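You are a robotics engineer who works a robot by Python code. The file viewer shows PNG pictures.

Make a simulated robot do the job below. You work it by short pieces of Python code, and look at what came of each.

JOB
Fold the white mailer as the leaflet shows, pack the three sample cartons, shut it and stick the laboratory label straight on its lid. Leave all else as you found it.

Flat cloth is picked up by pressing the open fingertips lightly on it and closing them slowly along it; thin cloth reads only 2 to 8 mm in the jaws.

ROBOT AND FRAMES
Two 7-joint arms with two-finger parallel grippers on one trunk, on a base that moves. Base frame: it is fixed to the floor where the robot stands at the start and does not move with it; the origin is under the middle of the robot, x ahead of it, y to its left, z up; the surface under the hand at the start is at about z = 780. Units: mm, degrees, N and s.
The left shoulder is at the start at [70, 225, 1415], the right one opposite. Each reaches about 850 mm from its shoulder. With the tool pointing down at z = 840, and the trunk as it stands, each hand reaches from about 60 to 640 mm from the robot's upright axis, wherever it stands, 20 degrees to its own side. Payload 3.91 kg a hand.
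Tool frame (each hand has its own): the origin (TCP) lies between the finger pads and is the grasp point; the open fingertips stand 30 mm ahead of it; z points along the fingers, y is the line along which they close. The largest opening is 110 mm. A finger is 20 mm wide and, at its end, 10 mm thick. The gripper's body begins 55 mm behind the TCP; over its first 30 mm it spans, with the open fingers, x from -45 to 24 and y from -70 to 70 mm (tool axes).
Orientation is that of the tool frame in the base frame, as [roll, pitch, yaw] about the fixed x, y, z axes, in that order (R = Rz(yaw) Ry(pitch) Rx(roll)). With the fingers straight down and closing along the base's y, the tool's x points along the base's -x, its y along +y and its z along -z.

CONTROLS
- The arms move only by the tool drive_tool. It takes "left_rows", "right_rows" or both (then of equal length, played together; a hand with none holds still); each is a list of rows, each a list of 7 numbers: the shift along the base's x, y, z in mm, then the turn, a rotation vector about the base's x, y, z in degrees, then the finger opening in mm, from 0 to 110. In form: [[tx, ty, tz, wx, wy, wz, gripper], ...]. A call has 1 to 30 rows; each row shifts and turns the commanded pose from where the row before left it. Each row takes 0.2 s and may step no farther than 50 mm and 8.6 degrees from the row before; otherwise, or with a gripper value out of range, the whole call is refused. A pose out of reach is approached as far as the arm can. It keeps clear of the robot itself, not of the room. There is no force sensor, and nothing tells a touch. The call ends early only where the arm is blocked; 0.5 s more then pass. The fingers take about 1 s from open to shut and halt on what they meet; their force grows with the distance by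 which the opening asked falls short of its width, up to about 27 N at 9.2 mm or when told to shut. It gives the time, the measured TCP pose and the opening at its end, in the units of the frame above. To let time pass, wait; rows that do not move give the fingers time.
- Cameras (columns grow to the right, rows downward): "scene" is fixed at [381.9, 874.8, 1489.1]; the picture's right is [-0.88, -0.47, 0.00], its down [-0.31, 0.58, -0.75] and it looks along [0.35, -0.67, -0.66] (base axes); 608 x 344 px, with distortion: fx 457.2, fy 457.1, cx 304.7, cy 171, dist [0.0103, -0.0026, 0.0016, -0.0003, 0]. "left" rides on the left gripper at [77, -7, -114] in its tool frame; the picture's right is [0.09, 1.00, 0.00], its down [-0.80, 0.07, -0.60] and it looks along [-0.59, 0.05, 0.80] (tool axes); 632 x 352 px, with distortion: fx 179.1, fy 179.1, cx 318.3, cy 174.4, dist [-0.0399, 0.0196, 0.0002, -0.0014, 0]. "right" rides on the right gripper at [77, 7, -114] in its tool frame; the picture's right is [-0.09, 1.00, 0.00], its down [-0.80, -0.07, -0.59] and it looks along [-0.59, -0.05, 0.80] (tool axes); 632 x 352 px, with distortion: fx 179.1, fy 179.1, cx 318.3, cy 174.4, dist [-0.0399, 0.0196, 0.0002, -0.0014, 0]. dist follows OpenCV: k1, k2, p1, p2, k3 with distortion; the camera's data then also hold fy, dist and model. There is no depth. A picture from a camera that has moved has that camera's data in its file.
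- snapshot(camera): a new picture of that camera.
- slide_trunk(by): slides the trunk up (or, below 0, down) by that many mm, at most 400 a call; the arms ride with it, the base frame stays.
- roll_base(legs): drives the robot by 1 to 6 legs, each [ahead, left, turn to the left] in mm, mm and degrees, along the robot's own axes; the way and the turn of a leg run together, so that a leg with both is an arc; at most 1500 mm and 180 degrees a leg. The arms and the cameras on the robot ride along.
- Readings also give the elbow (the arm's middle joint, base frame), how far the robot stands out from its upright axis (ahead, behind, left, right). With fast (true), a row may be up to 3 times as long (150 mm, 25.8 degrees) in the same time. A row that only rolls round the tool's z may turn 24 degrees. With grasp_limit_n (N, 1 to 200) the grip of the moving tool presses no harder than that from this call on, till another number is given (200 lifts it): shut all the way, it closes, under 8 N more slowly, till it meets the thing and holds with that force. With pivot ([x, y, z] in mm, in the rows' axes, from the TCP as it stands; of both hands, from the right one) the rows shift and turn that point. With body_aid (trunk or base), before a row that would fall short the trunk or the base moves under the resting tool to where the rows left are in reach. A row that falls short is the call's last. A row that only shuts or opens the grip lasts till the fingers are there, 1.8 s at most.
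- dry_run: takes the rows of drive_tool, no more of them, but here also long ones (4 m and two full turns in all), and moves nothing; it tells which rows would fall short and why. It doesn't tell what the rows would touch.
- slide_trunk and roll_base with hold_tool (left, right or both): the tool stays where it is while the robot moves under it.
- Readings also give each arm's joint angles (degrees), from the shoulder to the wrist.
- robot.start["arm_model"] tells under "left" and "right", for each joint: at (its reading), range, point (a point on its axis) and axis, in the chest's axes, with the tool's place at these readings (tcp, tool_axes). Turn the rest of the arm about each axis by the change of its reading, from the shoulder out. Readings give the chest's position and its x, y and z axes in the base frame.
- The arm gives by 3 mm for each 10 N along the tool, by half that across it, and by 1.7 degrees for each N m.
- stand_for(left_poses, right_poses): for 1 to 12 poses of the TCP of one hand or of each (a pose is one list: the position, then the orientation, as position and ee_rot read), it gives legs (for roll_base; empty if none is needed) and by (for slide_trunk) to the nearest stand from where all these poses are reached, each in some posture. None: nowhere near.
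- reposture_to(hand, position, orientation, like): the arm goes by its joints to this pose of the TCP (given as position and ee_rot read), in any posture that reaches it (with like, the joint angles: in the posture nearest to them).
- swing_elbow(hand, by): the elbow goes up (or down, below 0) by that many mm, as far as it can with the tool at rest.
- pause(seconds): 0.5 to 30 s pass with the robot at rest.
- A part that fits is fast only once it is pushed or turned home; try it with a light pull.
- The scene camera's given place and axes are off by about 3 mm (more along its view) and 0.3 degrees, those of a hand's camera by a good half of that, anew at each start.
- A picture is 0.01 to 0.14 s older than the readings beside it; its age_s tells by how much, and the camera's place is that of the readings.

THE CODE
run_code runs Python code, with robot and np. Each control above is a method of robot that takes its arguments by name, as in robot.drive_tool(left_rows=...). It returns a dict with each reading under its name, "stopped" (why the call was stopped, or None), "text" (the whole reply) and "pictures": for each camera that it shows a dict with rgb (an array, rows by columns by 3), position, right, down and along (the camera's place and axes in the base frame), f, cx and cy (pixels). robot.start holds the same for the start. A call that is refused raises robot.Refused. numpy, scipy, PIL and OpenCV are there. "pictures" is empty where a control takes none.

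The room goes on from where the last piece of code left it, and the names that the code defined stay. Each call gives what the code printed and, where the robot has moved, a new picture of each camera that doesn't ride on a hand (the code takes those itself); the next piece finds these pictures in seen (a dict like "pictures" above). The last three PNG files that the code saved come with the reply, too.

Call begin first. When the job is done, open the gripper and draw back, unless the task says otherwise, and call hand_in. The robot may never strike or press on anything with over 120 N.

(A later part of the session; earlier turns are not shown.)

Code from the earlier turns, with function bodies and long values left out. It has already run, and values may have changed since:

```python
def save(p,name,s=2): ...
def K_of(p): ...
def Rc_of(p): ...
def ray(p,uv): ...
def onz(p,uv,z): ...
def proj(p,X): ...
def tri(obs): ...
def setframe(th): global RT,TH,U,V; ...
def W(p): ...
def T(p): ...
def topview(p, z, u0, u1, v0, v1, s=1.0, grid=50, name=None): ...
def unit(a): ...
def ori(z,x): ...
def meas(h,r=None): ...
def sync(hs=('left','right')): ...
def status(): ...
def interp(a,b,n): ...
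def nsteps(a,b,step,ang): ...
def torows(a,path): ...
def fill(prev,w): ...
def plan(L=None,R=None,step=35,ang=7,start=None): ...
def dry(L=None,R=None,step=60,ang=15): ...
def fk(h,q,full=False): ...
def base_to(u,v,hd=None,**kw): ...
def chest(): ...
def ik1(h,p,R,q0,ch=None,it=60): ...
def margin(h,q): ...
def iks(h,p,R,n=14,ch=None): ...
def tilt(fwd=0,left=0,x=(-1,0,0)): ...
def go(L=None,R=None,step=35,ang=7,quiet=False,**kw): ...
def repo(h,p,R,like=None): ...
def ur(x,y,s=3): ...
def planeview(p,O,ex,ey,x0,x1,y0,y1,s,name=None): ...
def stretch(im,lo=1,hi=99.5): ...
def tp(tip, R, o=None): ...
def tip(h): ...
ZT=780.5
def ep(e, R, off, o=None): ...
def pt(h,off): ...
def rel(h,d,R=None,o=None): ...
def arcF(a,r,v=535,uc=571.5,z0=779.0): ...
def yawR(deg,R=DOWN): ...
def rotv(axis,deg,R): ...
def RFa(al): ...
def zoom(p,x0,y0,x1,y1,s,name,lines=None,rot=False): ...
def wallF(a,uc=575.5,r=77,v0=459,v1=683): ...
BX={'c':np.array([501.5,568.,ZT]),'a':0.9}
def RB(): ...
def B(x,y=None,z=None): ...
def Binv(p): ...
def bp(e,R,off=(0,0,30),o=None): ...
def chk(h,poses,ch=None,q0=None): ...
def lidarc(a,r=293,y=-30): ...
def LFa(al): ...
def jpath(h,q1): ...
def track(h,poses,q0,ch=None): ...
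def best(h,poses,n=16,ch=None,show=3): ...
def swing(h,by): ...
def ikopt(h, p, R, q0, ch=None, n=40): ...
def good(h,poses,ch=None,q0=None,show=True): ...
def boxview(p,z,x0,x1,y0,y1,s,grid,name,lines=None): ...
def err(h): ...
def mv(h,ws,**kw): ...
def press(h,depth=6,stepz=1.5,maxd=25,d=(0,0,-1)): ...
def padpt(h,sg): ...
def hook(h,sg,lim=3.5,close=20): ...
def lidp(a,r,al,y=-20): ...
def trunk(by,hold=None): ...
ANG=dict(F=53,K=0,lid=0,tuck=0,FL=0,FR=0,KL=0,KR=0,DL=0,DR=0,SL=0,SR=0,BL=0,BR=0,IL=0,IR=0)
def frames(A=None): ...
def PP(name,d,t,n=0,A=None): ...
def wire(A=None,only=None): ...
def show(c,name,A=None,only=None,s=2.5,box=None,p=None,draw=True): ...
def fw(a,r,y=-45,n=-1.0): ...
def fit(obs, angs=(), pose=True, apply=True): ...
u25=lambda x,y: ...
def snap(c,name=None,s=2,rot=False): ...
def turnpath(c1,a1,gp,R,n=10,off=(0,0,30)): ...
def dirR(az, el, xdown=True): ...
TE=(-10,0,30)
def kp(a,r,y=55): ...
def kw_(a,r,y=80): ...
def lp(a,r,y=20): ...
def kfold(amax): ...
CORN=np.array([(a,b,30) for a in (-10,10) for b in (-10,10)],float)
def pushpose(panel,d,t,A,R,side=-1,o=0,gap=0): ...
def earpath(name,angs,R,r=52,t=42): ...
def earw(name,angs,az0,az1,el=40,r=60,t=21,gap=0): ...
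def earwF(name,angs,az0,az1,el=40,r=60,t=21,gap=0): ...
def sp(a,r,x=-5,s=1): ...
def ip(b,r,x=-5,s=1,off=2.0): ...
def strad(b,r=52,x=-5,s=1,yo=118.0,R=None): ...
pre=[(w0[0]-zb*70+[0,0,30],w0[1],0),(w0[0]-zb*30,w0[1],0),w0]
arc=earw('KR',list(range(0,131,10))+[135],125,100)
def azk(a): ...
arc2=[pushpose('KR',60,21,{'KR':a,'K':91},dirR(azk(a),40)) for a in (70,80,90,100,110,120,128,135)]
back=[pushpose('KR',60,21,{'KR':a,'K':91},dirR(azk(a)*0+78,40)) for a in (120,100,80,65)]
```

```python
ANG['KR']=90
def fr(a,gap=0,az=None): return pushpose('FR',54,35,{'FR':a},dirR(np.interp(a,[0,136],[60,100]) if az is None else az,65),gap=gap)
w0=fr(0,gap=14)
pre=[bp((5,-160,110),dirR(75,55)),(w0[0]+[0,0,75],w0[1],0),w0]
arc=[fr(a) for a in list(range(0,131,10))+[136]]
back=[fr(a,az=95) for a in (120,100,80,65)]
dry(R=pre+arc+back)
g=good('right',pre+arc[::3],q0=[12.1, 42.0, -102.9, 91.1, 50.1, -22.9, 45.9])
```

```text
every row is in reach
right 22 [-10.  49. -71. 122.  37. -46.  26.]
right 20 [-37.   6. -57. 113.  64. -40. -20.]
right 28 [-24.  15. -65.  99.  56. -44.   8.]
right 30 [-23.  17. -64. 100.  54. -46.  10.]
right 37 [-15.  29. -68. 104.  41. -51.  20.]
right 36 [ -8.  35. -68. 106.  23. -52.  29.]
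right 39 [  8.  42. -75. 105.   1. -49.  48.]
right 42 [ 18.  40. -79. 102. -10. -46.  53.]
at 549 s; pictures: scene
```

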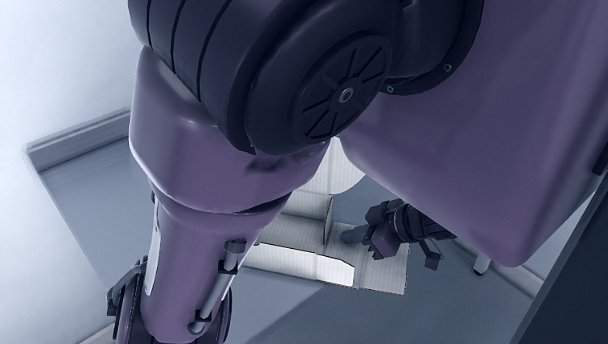

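```python
go(R=pre,step=25)
ps=show('scene','a.png',s=5,box=(200,150,450,344))
go(R=arc,step=8)
go(R=back,step=12)
ps=show('scene','b.png',A={'FR':88},s=5,box=(200,150,450,344))
pr=show('right','c.png',A={'FR':88},only=['base','F','K','KR','FR'])
```

```text
left p [543.9 697.7 816.4] err [ 0.4 -1.6 -1.1] rot [ 0.2  0.1 -0. ] z [-0.0, 0.0, -1.0] x [0.82, 0.57, 0.0] o 2.7 
   q [13.8, 13.9, -35.3, 72.7, -55.7, -66.8, -58.5] elb [ 295.5  893.4 1121.2]
right p [338.8 596.8 838.1] err [ 0.7  1.6 -1.4] rot [-0.   0.  -0.1] z [0.42, 0.04, -0.91] x [-0.9, -0.08, -0.42] o 0.0 
   q [-13.6, 19.5, -77.3, 97.4, 59.0, -50.6, 17.6] elb [ 143.8  296.7 1122.7]
t 552.2 stopped None chest [ 141.   605.2 1401.7]
left p [544.3 698.1 817.4] err [ 0.8 -1.2 -0.1] rot [0.2 0.1 0.2] z [-0.0, 0.0, -1.0] x [0.82, 0.58, 0.0] o 2.7 
   q [13.7, 13.9, -35.1, 72.9, -55.9, -66.9, -58.3] elb [ 292.2  892.9 1117. ]
right p [457.9 573.6 838.1] err [-0.7  0.6 -1.4] rot [-0.3  0.1  0.1] z [0.3, 0.29, -0.91] x [-0.64, -0.64, -0.42] o 0.0 
   q [-3.3, 30.5, -53.0, 100.3, -12.4, -48.0, 26.7] elb [ 205.4  244.5 1133.9]
t 558.8 stopped None chest [ 143.5  605.4 1401.4]
left p [544.2 697.9 817.4] err [ 0.6 -1.4 -0.1] rot [0.2 0.1 0.1] z [-0.0, 0.0, -1.0] x [0.82, 0.58, 0.0] o 2.7 
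   q [13.7, 13.9, -35.2, 72.8, -55.8, -66.9, -58.4] elb [ 292.6  891.3 1117.6]
right p [397.5 546.1 839.1] err [-1.1  0.5 -0.4] rot [-0.2  0.2 -0. ] z [0.32, 0.27, -0.91] x [-0.7, -0.58, -0.42] o 0.0 
   q [-11.1, 38.1, -57.7, 107.5, 2.4, -46.5, 24.4] elb [ 172.1  210.8 1159.2]
t 560.9 stopped None chest [ 143.   605.2 1401.3]
at 561 s; pictures: scene, a.png, b.png, c.png
```

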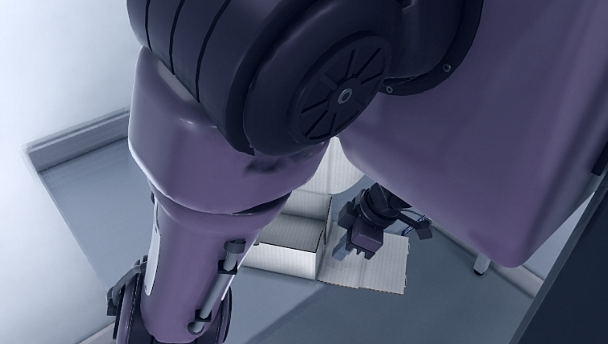

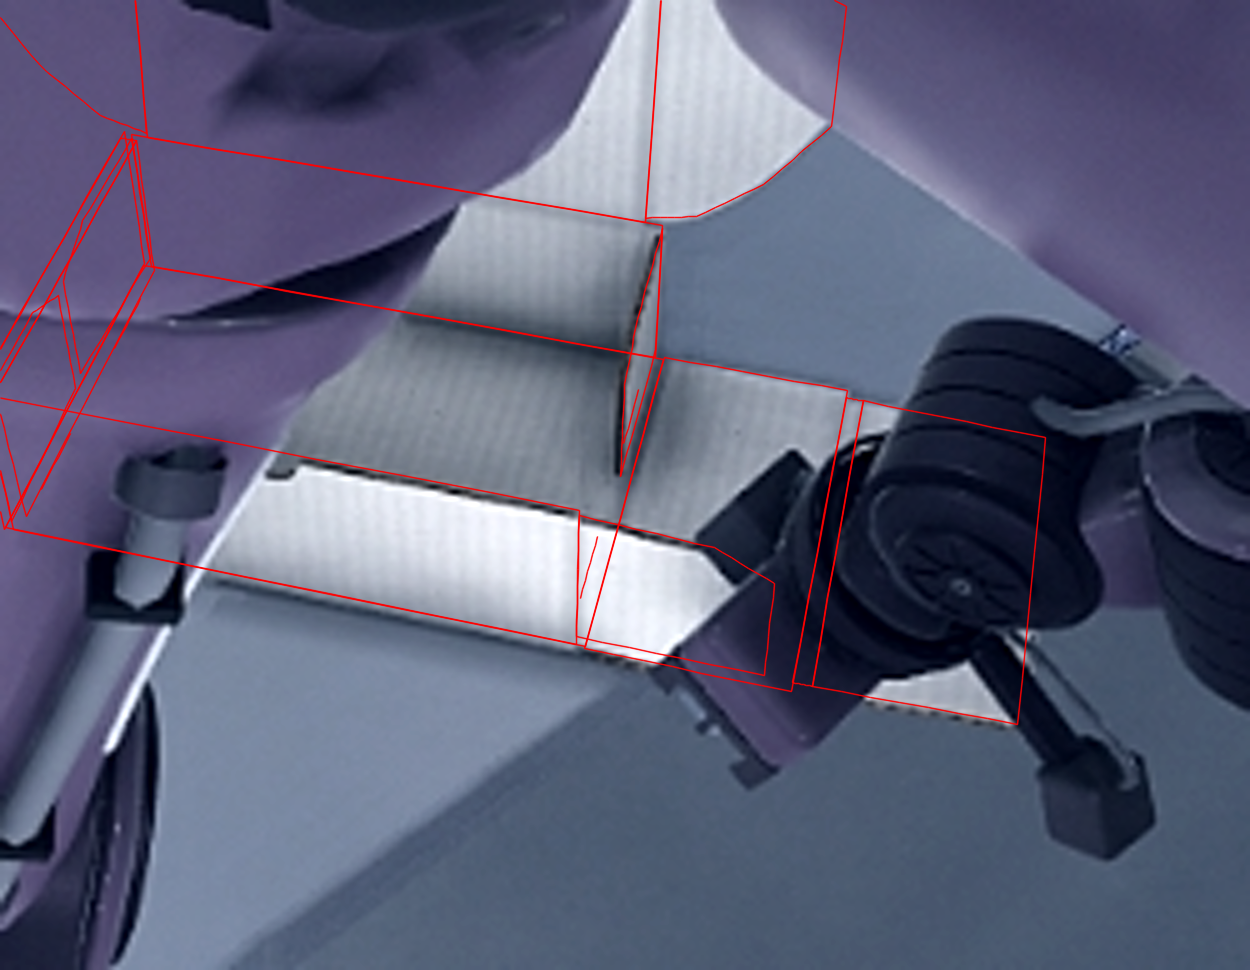

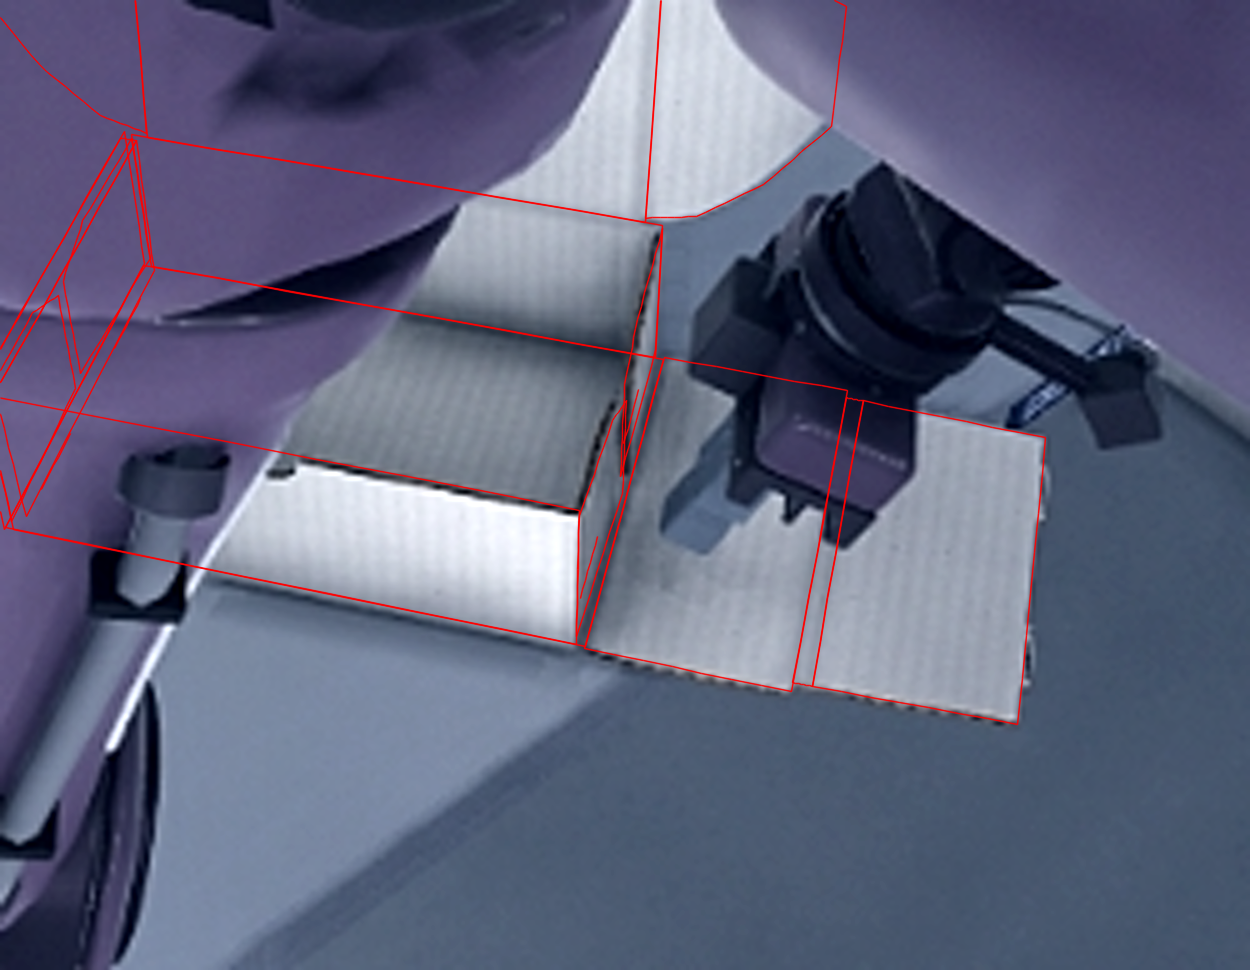

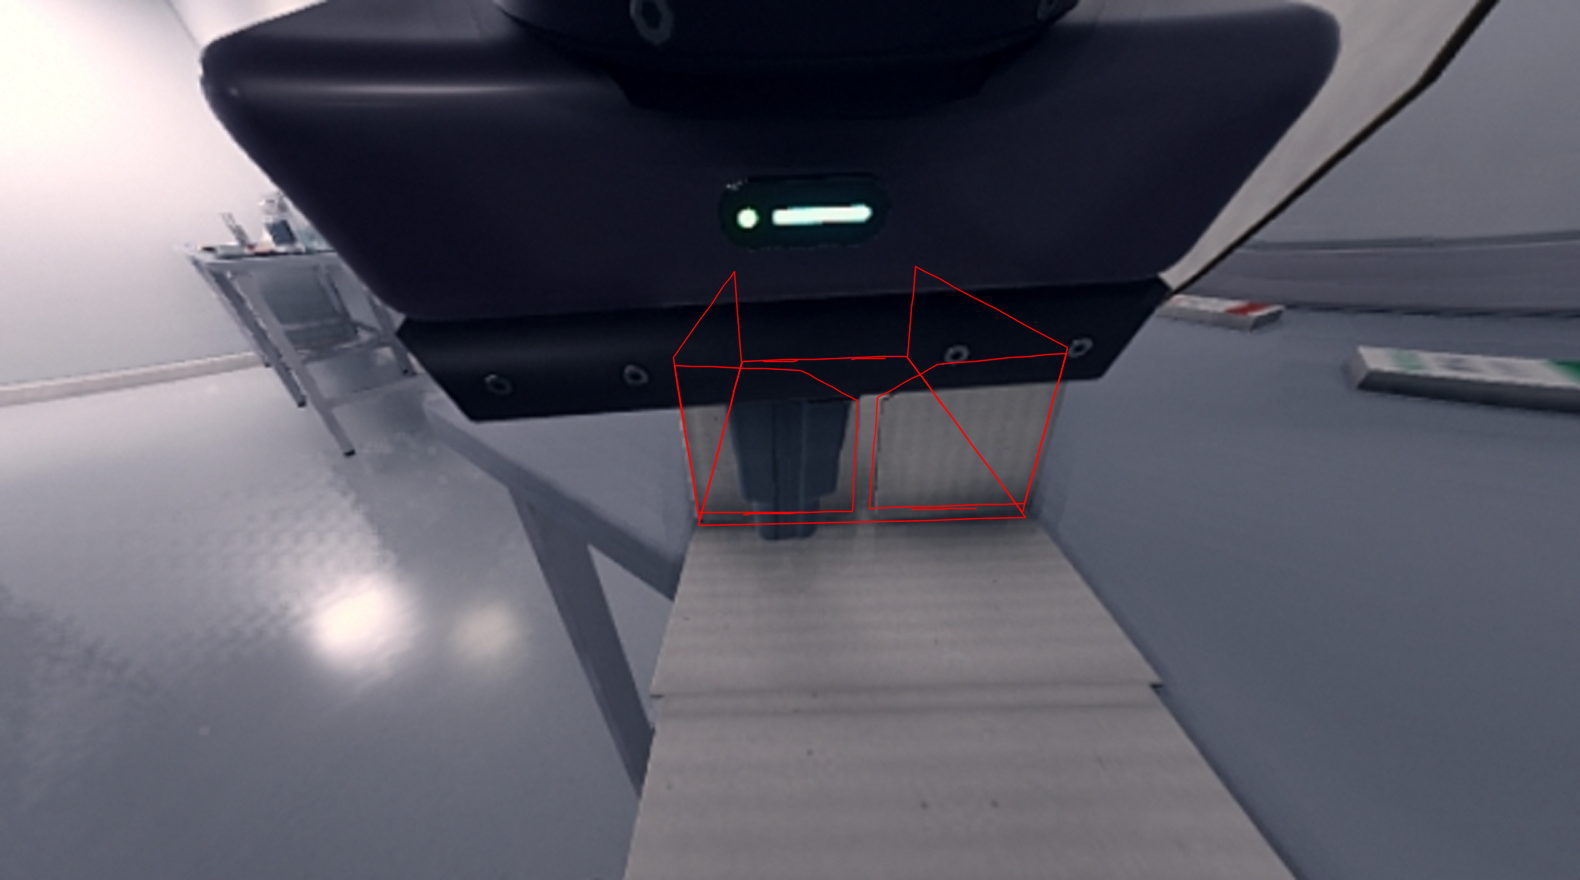

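```python
ANG['FR']=89
import __main__
names=[k for k,v in globals().items() if isinstance(v,list) and len(v) and isinstance(v[0],tuple) and len(v[0])==3 and isinstance(v[0][1],np.ndarray) and v[0][1].shape==(3,3)]
print(names)
sv=(BX['c'].copy(),BX['a']); BX['c']=np.array([545,610,ZT]);BX['a']=55.0
for k in names:
    if k in ('pre','arc','back','arc2','ws','ws2','wl'): continue
    print(k)
    for w in globals()[k][:14]:
        Rb=RB().T@w[1]; z=Rb[:,2]
        print('   tip',Binv(w[0]+w[1]@np.array([0,0,30.])),'az',round(np.degrees(np.arctan2(z[1],z[0]))),'el',round(np.degrees(np.arcsin(-z[2]))),'x',np.round(Rb[:,0],1),w[2])
BX['c'],BX['a']=sv
```

```text
['wl', 'wr', 'w', 'tw', 'lw', 'ws', 'rw', 'wp', 'ws2', 'pre', 'arc', 'arc2', 'back']
wr
   tip [  19.4 -301.8  130. ] az 0 el 90 x [-0.8 -0.6  0. ] None
   tip [ 111.  -275.     2.5] az 126 el 87 x [-0.8 -0.6  0. ] None
   tip [ 100.7 -260.8  104.3] az 126 el 85 x [-0.8 -0.6  0. ] None
   tip [  70.9 -219.6  192.4] az 126 el 85 x [-0.8 -0.6  0. ] None
   tip [  25.1 -156.3  254.7] az 0 el 90 x [-0.8 -0.6  0. ] None
   tip [-16.  -99.5 277.9] az -54 el 80 x [-0.8 -0.6 -0. ] None
w
Traceback (most recent call last):
  File "code107", line 10, in <module>
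    Rb=RB().T@w[1]; z=Rb[:,2]
       ~~~~~~^~~~~
ValueError: matmul: Input operand 1 does not have enough dimensions (has 0, gufunc core with signature (n?,k),(k,m?)->(n?,m?) requires 1)
at 561 s; pictures: none, as the robot has not moved
```

```python
BX['c']=np.array([548,609,ZT]);BX['a']=-55.0
def lift(a,el,az=90,r=135,gap=0):
    x,y,z=sp(a,r,-5,-1); ar=np.radians(a)
    return bp((x,y-(1.5+gap)*np.sin(ar),z-(1.5+gap)*np.cos(ar)),dirR(az,el),off=TE,o=0)
for el in (25,35):
    print('el',el)
    pre=[bp((-20,-220,70),dirR(92,55)),bp((-5,-300,40),dirR(90,el+5)),bp((-5,-292,-12),dirR(90,el),off=TE),bp((-5,-252,-3-27*np.tan(np.radians(el))),dirR(90,el),off=TE)]
    arc=[lift(a,el) for a in (0,10,20,30,45,60,75,90)]
    dry(R=pre+arc)
    g=good('right',pre+arc[::2],q0=[-11.1, 38.1, -57.7, 107.5, 2.4, -46.5, 24.4])
```

```text
el 25
every row is in reach
right 27 [ -6.  58. -81. 117.  29. -31.  27.]
right 37 [-28.  52. -72.  91.  47.  18.  30.]
right 38 [-28.  37. -62.  68.  42.  34.  31.]
right 42 [-24.  35. -63.  69.  39.  30.  30.]
right 41 [-25.  38. -63.  74.  39.  28.  29.]
right 41 [-25.  46. -68.  88.  43.  21.  28.]
right 40 [-22.  52. -71. 101.  44.  12.  25.]
right 35 [-16.  53. -71. 109.  40.   2.  23.]
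el 35
every row is in reach
right 27 [ -6.  58. -81. 117.  29. -31.  27.]
right 39 [-21.  58. -80. 100.  45.   3.  29.]
right 42 [-24.  45. -71.  80.  42.  16.  31.]
right 46 [-20.  42. -71.  79.  38.  14.  30.]
right 45 [-21.  45. -71.  85.  39.  11.  29.]
right 43 [-20.  52. -74.  97.  41.   5.  27.]
right 35 [-17.  57. -77. 109.  41.  -3.  25.]
right 28 [-11.  56. -76. 116.  37. -13.  23.]
at 561 s; pictures: scene
```

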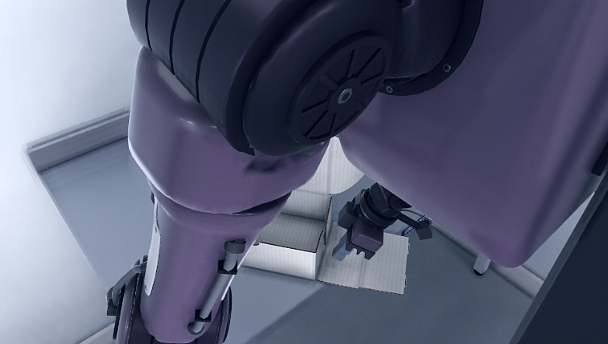

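```python
el=25
pre=[bp((-20,-220,70),dirR(92,55)),bp((-5,-305,40),dirR(90,el+5)),bp((-5,-295,-16),dirR(90,el),off=TE),bp((-5,-252,-3-27*np.tan(np.radians(el))),dirR(90,el),off=TE)]
go(R=pre,step=25)
ps=show('scene','a.png',s=5,box=(200,150,450,344))
pr=show('right','c.png',only=['base','SR','BR','IR'])
```

```text
left p [544.2 697.5 817.4] err [ 0.7 -1.8 -0.1] rot [0.2 0.1 0.1] z [-0.0, 0.0, -1.0] x [0.82, 0.58, 0.0] o 2.7 
   q [13.9, 13.8, -35.3, 72.5, -55.6, -66.6, -58.6] elb [ 294.8  887.5 1119.9]
right p [313.  452.1 766.5] err [ 0.   1.6 -2. ] rot [-0.1  0.2  0.1] z [0.74, 0.52, -0.43] x [-0.35, -0.24, -0.9] o 0.0 
   q [-24.1, 34.9, -63.3, 68.8, 39.2, 30.3, 30.0] elb [ 113.5  226.4 1166.8]
t 564.2 stopped None chest [ 140.8  604.5 1402.1]
at 564 s; pictures: scene, a.png, c.png
```

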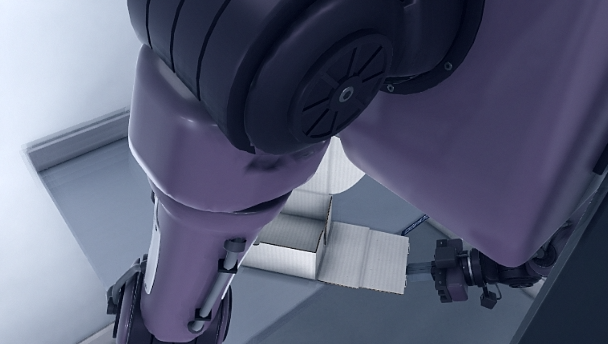

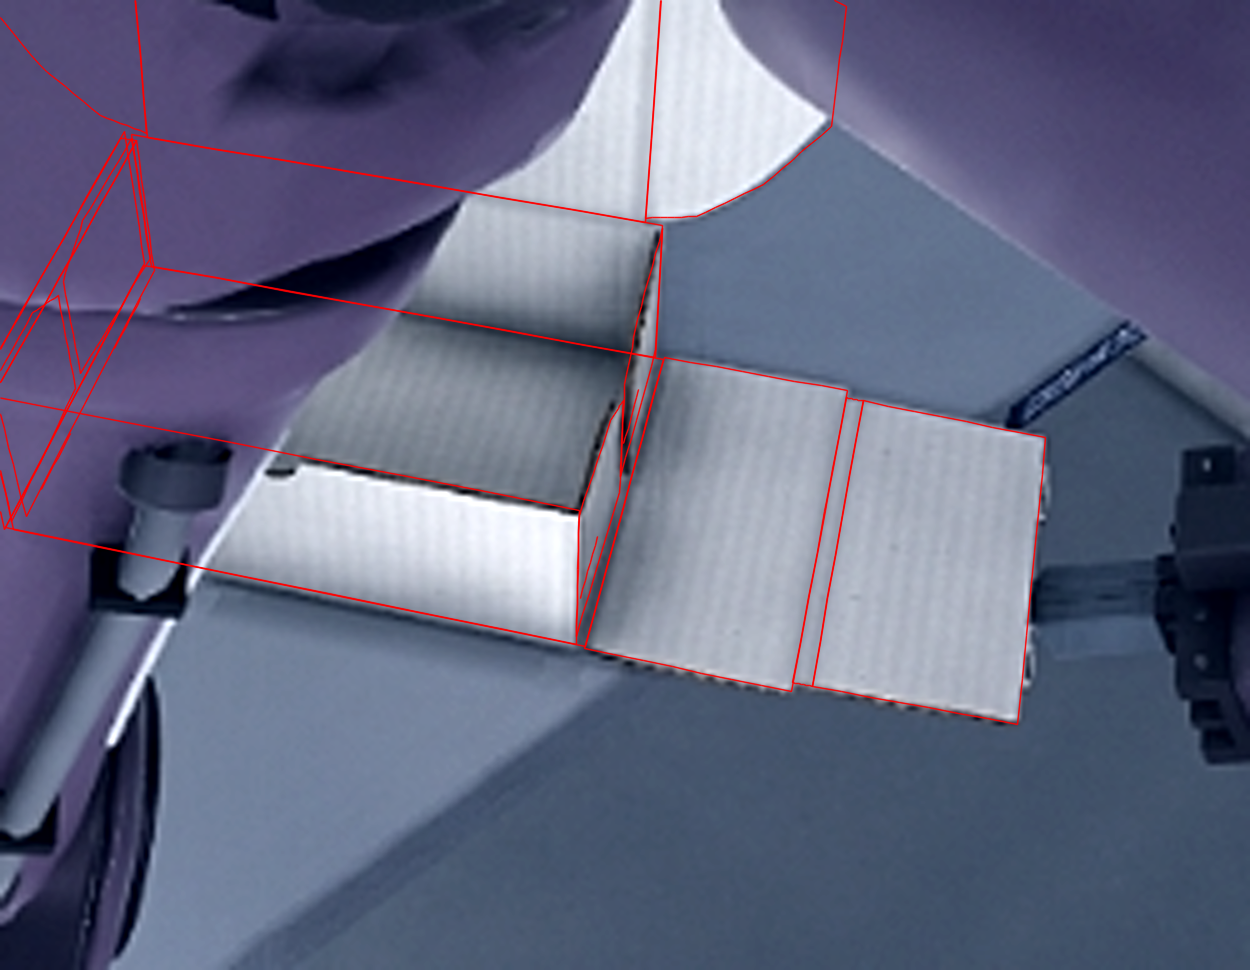

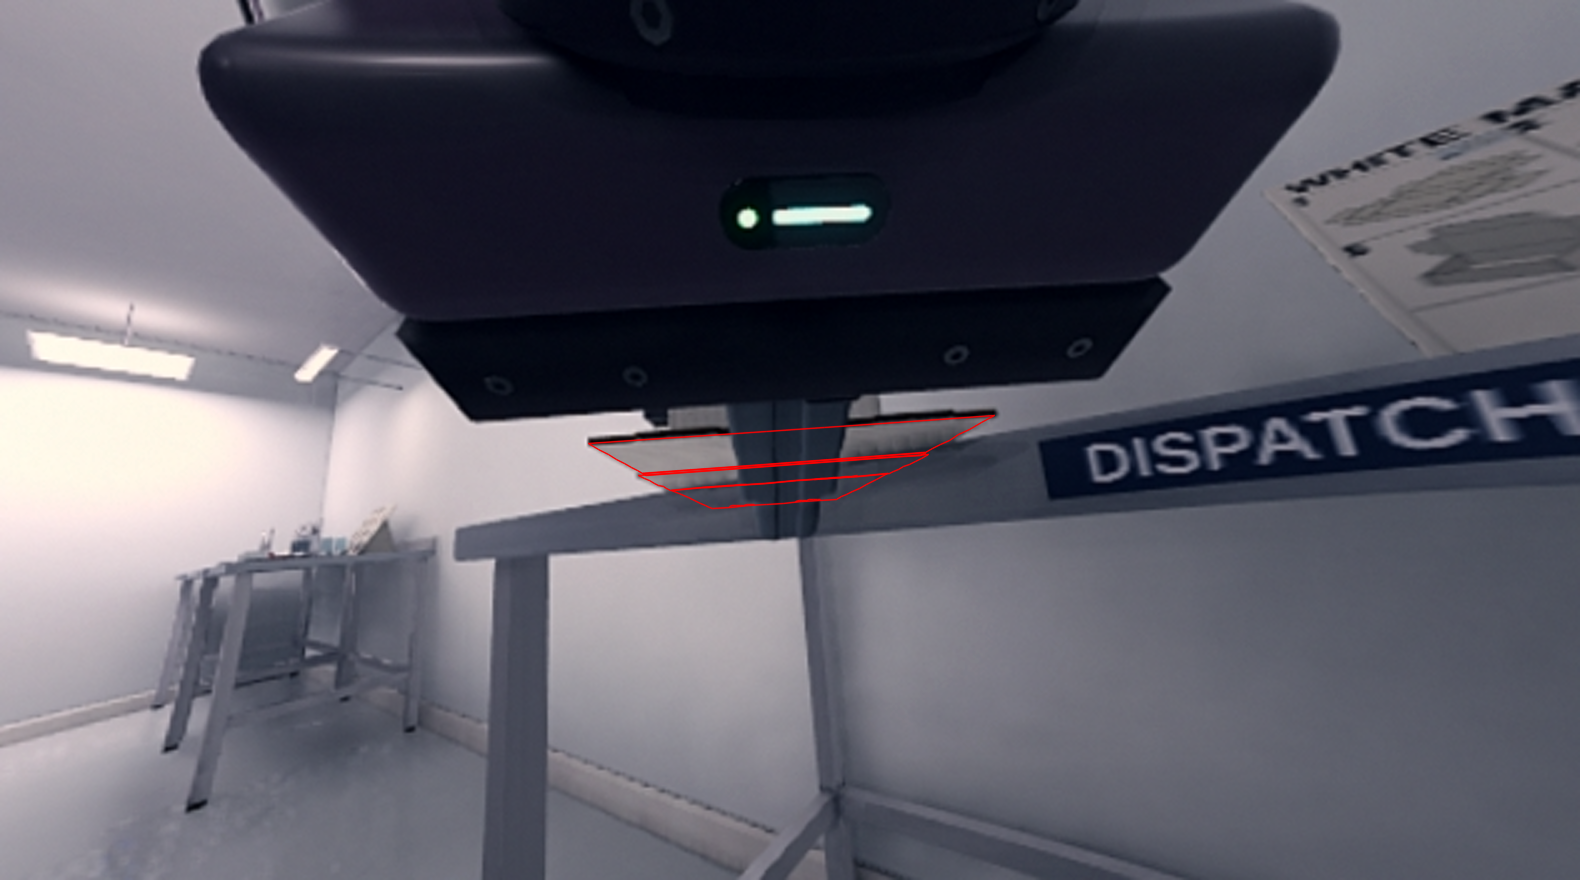

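```python
arc=[lift(a,25) for a in (0,8,16,24,32,40,50,60,68,75)]
go(R=arc,step=10)
ps=show('scene','a.png',A={'SR':75},s=5,box=(200,130,450,324))
pr=show('right','c.png',A={'SR':75},only=['base','SR','BR','IR','DR'])
```

```text
left p [545.1 698.4 818. ] err [ 1.6 -0.9  0.5] rot [-0.   0.4  0.1] z [-0.01, -0.0, -1.0] x [0.82, 0.57, -0.01] o 2.7 
   q [13.8, 13.7, -34.9, 72.5, -56.0, -66.8, -58.4] elb [ 297.4  888.1 1119.1]
right p [394.7 507.1 914.4] err [-0.3 -0.8 -0.7] rot [-0.1  0.2  0.1] z [0.74, 0.52, -0.43] x [-0.35, -0.24, -0.9] o 0.0 
   q [-22.5, 51.1, -63.5, 109.6, 35.1, 3.8, 20.0] elb [ 138.2  160.1 1211.5]
t 569.0 stopped None chest [ 141.1  604.5 1401.5]
at 569 s; pictures: scene, a.png, c.png
```

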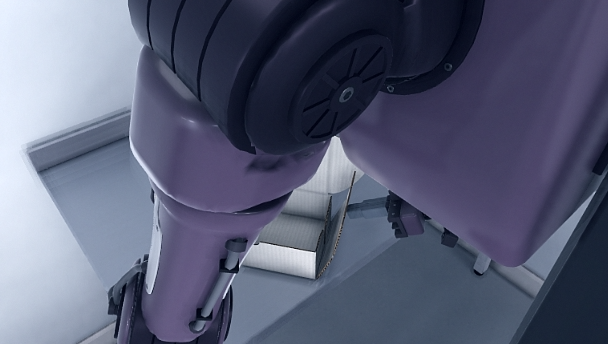

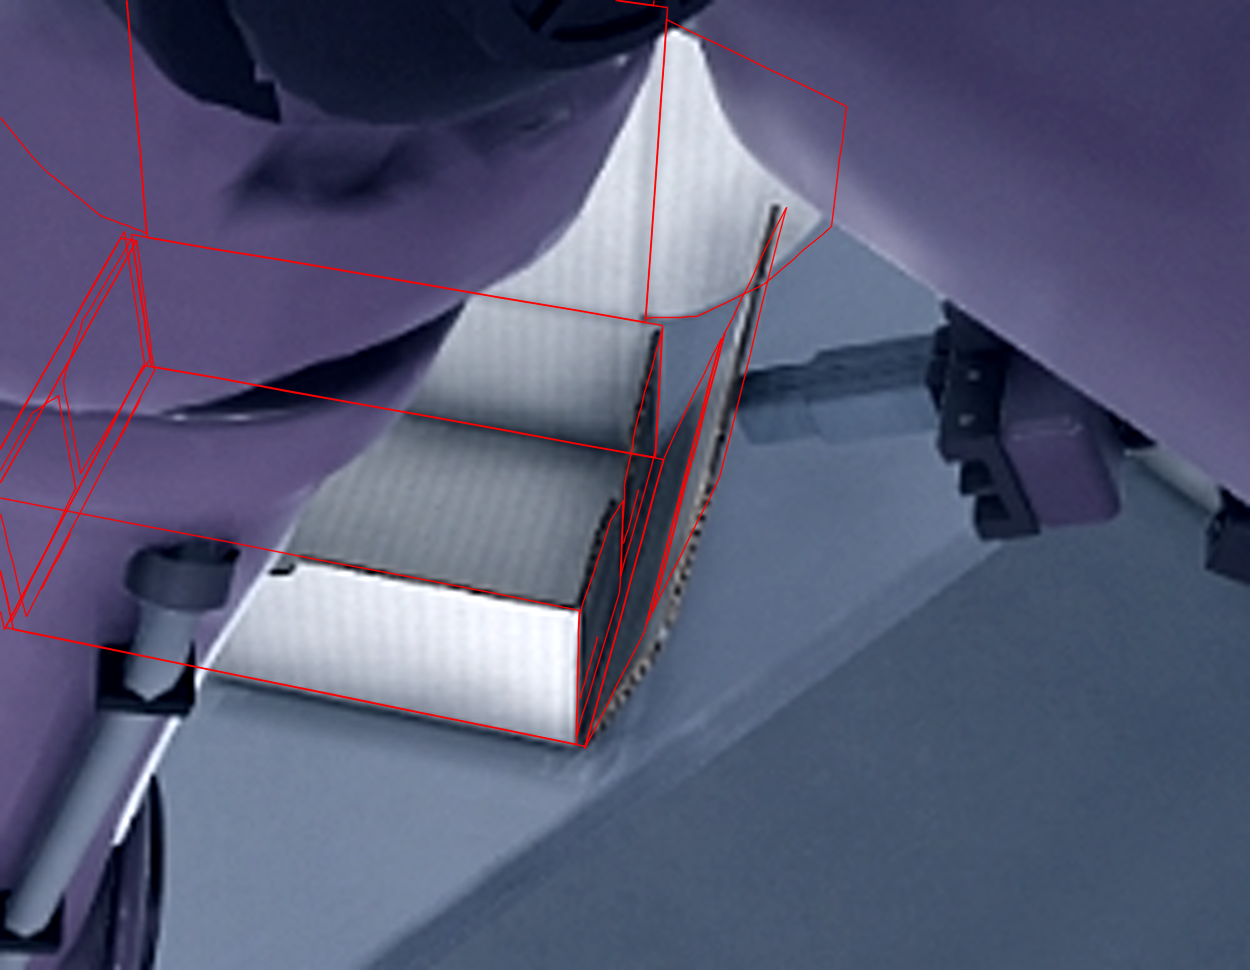

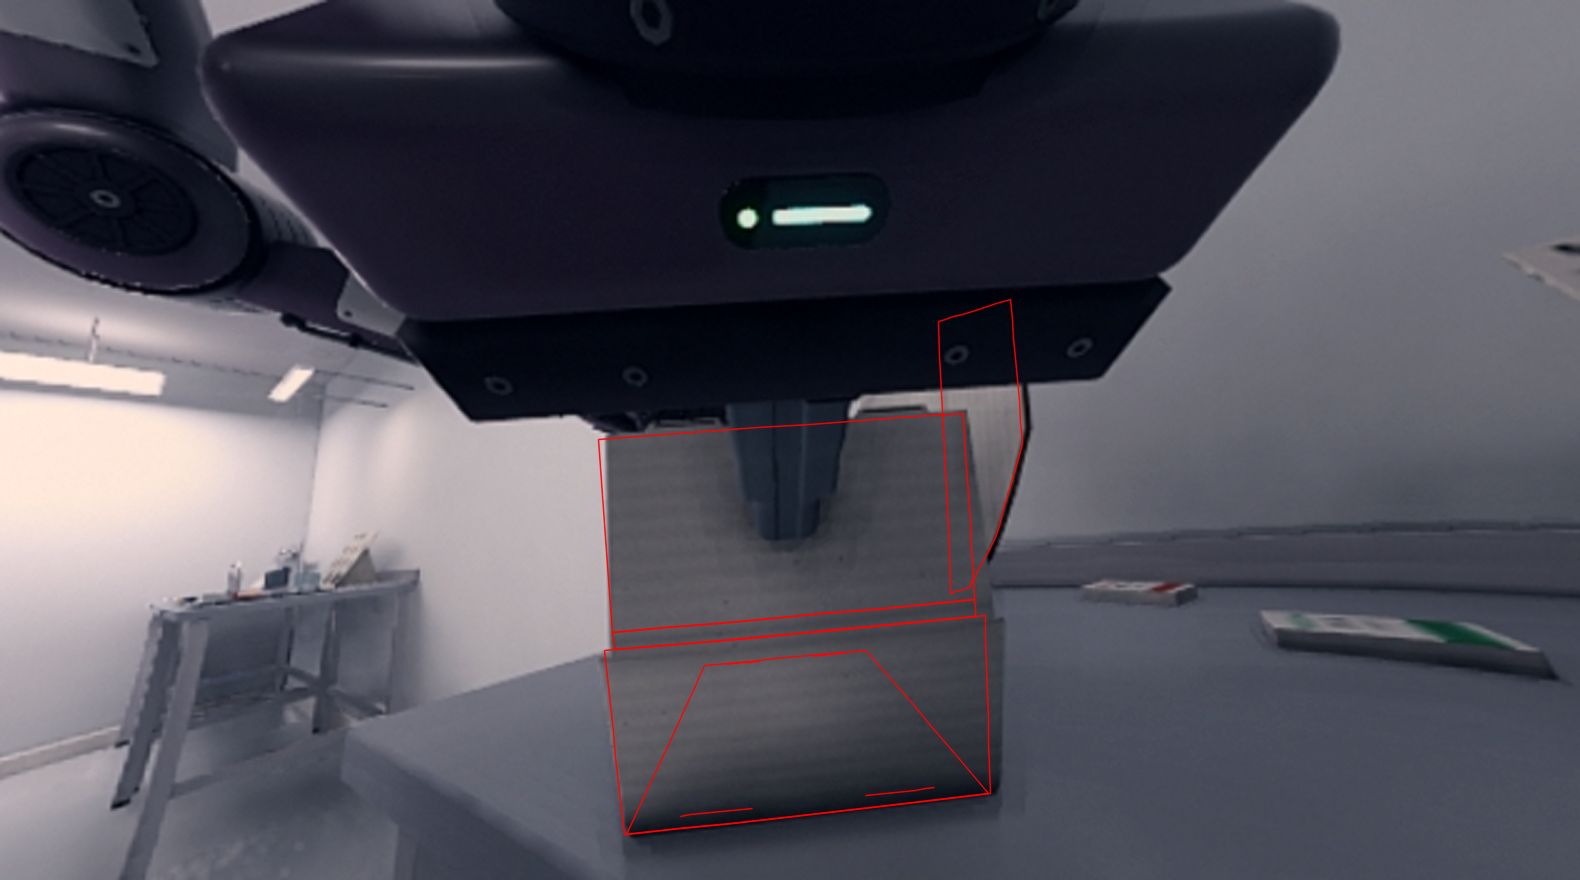

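```python
def bend(b,el,r=55,az=90):
    R=dirR(az,el); br=np.radians(b); n=np.array([0,np.cos(br),-np.sin(br)])
    c=CORN@R.T; k=c@n; top=c[k>k.max()-1.0].mean(0)
    return (B(np.array(ip(b,r,-5,-1,2.0))-top),RB()@R,0)
arc=[lift(83,28)]+[bend(b,np.interp(b,[0,88],[32,70])) for b in (0,10,20,30,45,60,75,88)]
for w in arc: print(Binv(w[0]+w[1]@[0,0,30.]))
dry(R=arc)
go(R=arc[:6],step=8)
ps=show('scene','a.png',A={'SR':90,'BR':22,'IR':22},s=5,box=(200,130,450,324))
```

```text
[  -5.  -138.1  126. ]
[  -5.  -120.3  126.5]
[  -5.  -111.3  126.5]
[  -5.  -102.6  124.8]
[ -5.  -94.3 121.6]
[ -5.  -83.3 114.1]
[ -5.  -66.4 109.2]
[ -5.  -51.4 100.5]
[ -5.  -48.7  87.3]
every row is in reach
left p [545.3 699.  818. ] err [ 1.8 -0.2  0.5] rot [-0.1  0.3  0.3] z [-0.01, -0.0, -1.0] x [0.82, 0.58, -0.01] o 2.7 
   q [13.8, 13.8, -34.8, 72.6, -56.1, -66.7, -58.4] elb [ 298.9  890.3 1119.5]
right p [460.7 555.1 917.8] err [-0.9  0.5 -0.2] rot [-0.5 -0.  -0. ] z [0.51, 0.35, -0.78] x [-0.64, -0.45, -0.62] o 0.0 
   q [-7.3, 42.4, -58.3, 116.5, 10.1, -42.9, 26.2] elb [ 187.5  192.8 1171.5]
t 572.3 stopped None chest [ 142.4  605.1 1403.2]
at 572 s; pictures: scene, a.png
```

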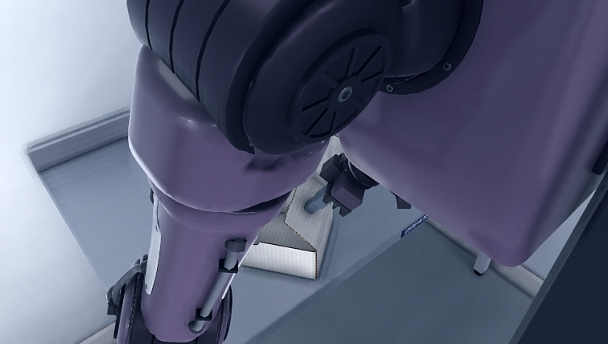

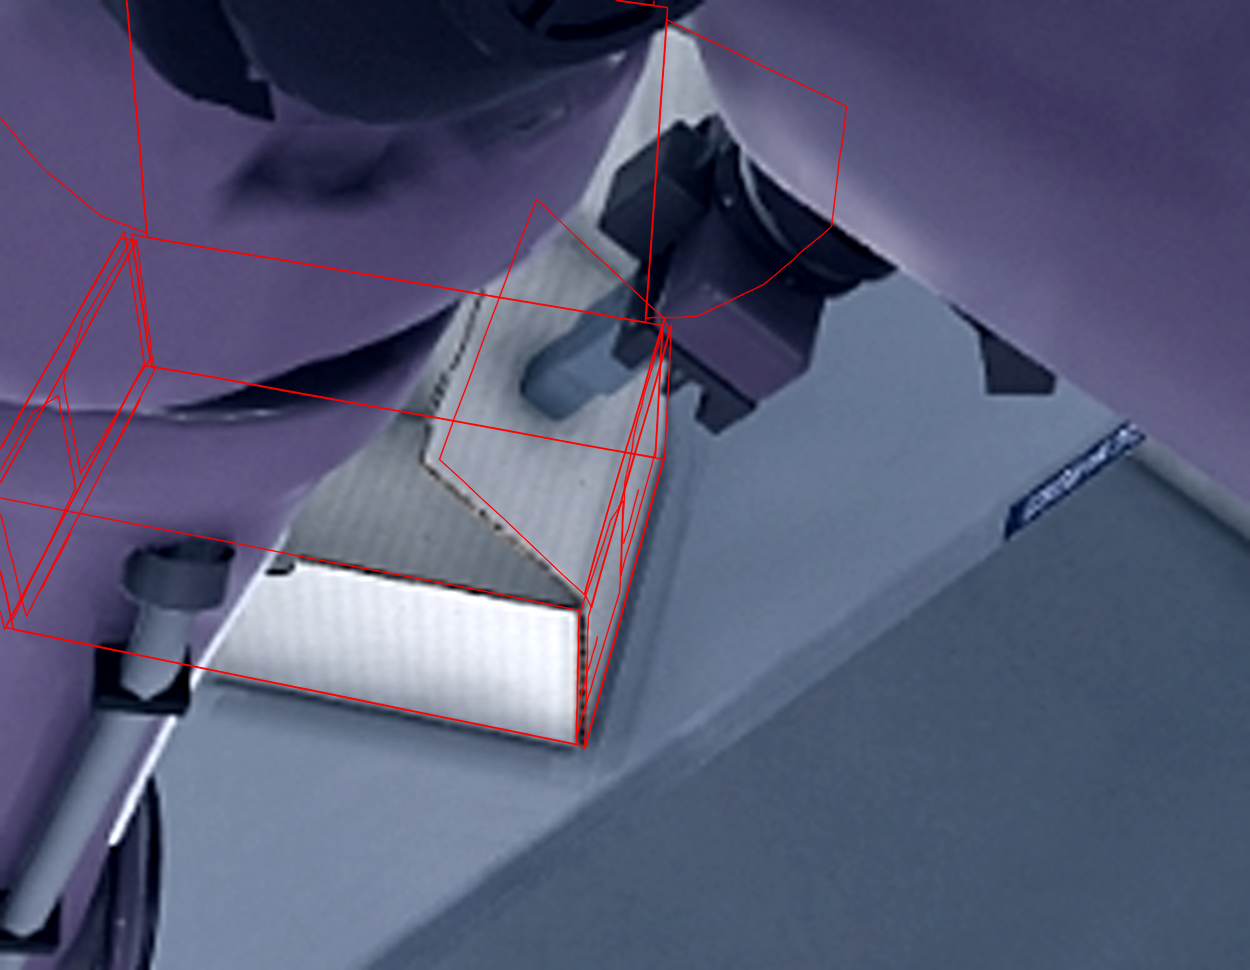

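```python
w1=[arc[6],bp((-5,-60,99),dirR(90,65)),bp((-5,-58,89),dirR(90,70))]
ws=[bp((-5,-60,92),dirR(90,80),o=0), bp((-5,-61,93),yawR(90),o=0)]
for k in range(1,7):
    t=k/6; o=66*t; d=np.sin(np.radians(90*t))
    ws.append(bp((-5,-(58+o/2*d+3*(1-t)),93),yawR(90-90*t),o=o))
dry(R=w1+ws+[strad(b,s=-1) for b in (100,120,140,160)]+[bp((-5,-112,11),yawR(0),o=10)])
go(R=w1,step=8,quiet=True)
go(R=ws,step=8,ang=5)
pr=show('right','c.png',A={'SR':90,'BR':42,'IR':42},only=['base','SR','BR','IR','F','K'])
```

```text
every row is in reach
left p [544.3 698.3 817.5] err [ 0.8 -1.   0. ] rot [ 0.2 -0.1  0.2] z [0.0, 0.0, -1.0] x [0.82, 0.58, 0.0] o 2.7 
   q [13.7, 14.1, -35.5, 73.0, -55.4, -66.7, -58.5] elb [ 297.3  894.7 1120.2]
right p [471.3 560.9 901.8] err [ 0.7 -0.  -1.7] rot [-0.2  0.2 -0.1] z [-0.0, -0.0, -1.0] x [-0.57, 0.82, 0.0] o 65.8 
   q [-9.8, 6.9, -34.5, 103.4, 1.2, -91.7, 88.9] elb [ 176.2  353.8 1102.7]
t 579.8 stopped None chest [ 142.6  605.7 1401.4]
at 580 s; pictures: scene, c.png
```

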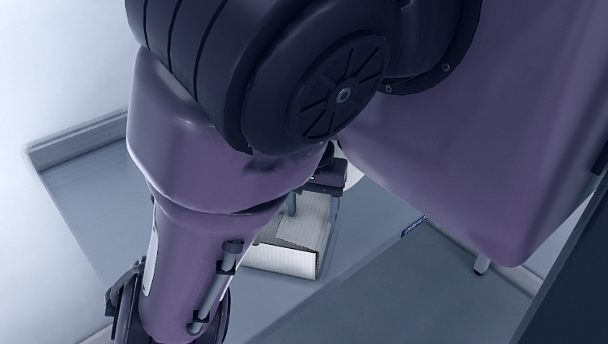

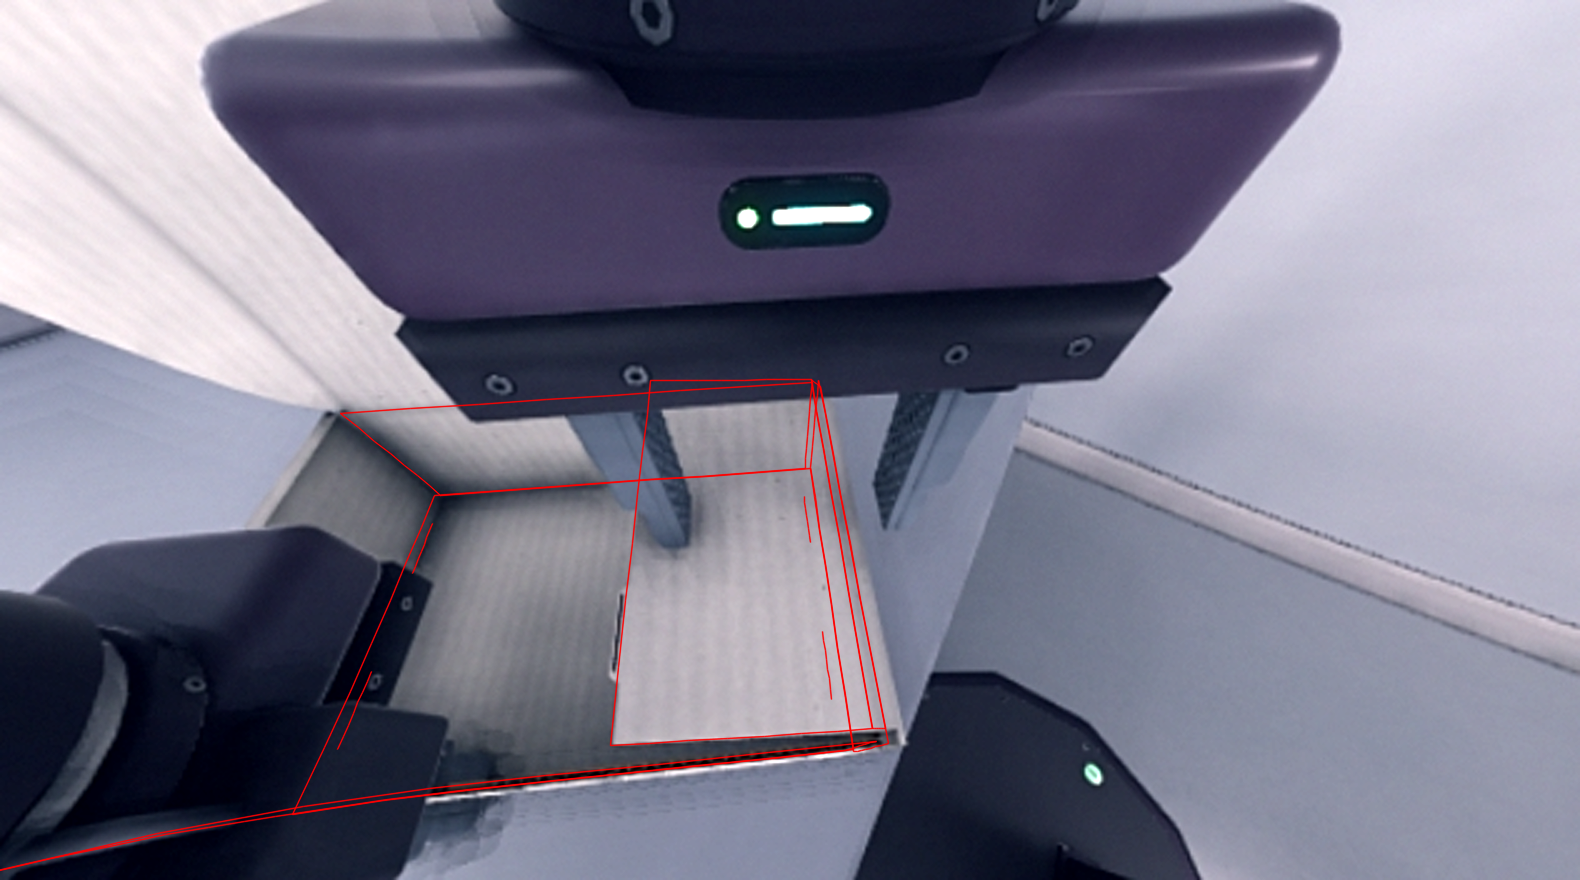

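```python
go(R=[bp((-5,-91,74),yawR(0),o=66)],step=8,quiet=True)
go(R=[strad(105,r=55,yo=119,s=-1),strad(115,r=54,yo=118.5,s=-1),strad(128,yo=118.5,s=-1),strad(140,yo=118.5,s=-1)],step=4,quiet=True)
go(R=[bp((-5,-100.3,13),yawR(0),o=36.5)],step=4)
print(Binv(tip('right')))
pr=snap('right'); zoom(pr,250,40,380,220,7,'a.png',None,rot=True)
for o in (29,24,19,14,9):
    go(R=[bp((-5,-(118-o/2),12.5),yawR(0),o=o)]*2,grasp_limit_n=200,quiet=True)
    print(o,Binv(tip('right')),meas('right')[2])
go(R=[bp((-5,-112.5,12.5),yawR(0),o=0)]*3)
pr=snap('right'); zoom(pr,250,40,380,220,7,'b.png',None,rot=True)
```

```text
left p [544.1 698.4 817.4] err [ 0.6 -0.9 -0.1] rot [ 0.1  0.1 -0. ] z [-0.0, 0.0, -1.0] x [0.82, 0.57, -0.0] o 2.7 
   q [13.8, 13.9, -35.3, 72.8, -55.8, -66.7, -58.6] elb [ 293.7  893.1 1119.6]
right p [463.9 554.4 823.3] err [ 1.  -1.2 -0.2] rot [-0.2  0.2 -0.1] z [-0.0, -0.0, -1.0] x [-0.57, 0.82, 0.0] o 37.1 
   q [-9.0, 7.1, -34.3, 90.2, -3.2, -78.9, 93.1] elb [ 176.8  351.3 1102.9]
t 585.2 stopped None chest [ 142.6  605.7 1401.6]
[  -3.5 -100.3   12.8]
29 [  -4.4 -102.3   11.9] 31.2
24 [  -4.6 -103.5   11.6] 28.2
19 [  -4.3 -107.6   12. ] 23.6
14 [  -5.1 -108.    13.1] 19.1
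9 [  -5.1 -111.    12.7] 12.8
left p [543.5 699.2 816.4] err [ 0.  -0.1 -1.1] rot [ 0.   0.1 -0.1] z [-0.0, 0.0, -1.0] x [0.82, 0.57, -0.0] o 2.7 
   q [13.8, 13.9, -35.3, 72.6, -55.8, -66.6, -58.6] elb [ 296.4  889.7 1122. ]
right p [452.8 548.5 823.1] err [-0.2 -0.1  0.1] rot [-0.1  0.2 -0.1] z [-0.0, -0.0, -1.0] x [-0.57, 0.82, 0.0] o 9.1 
   q [-11.2, 8.5, -33.9, 92.4, -3.2, -78.4, 92.9] elb [ 166.9  348.9 1104.8]
t 589.4 stopped None chest [ 141.4  605.9 1401.4]
at 589 s; pictures: scene, a.png, b.png
```

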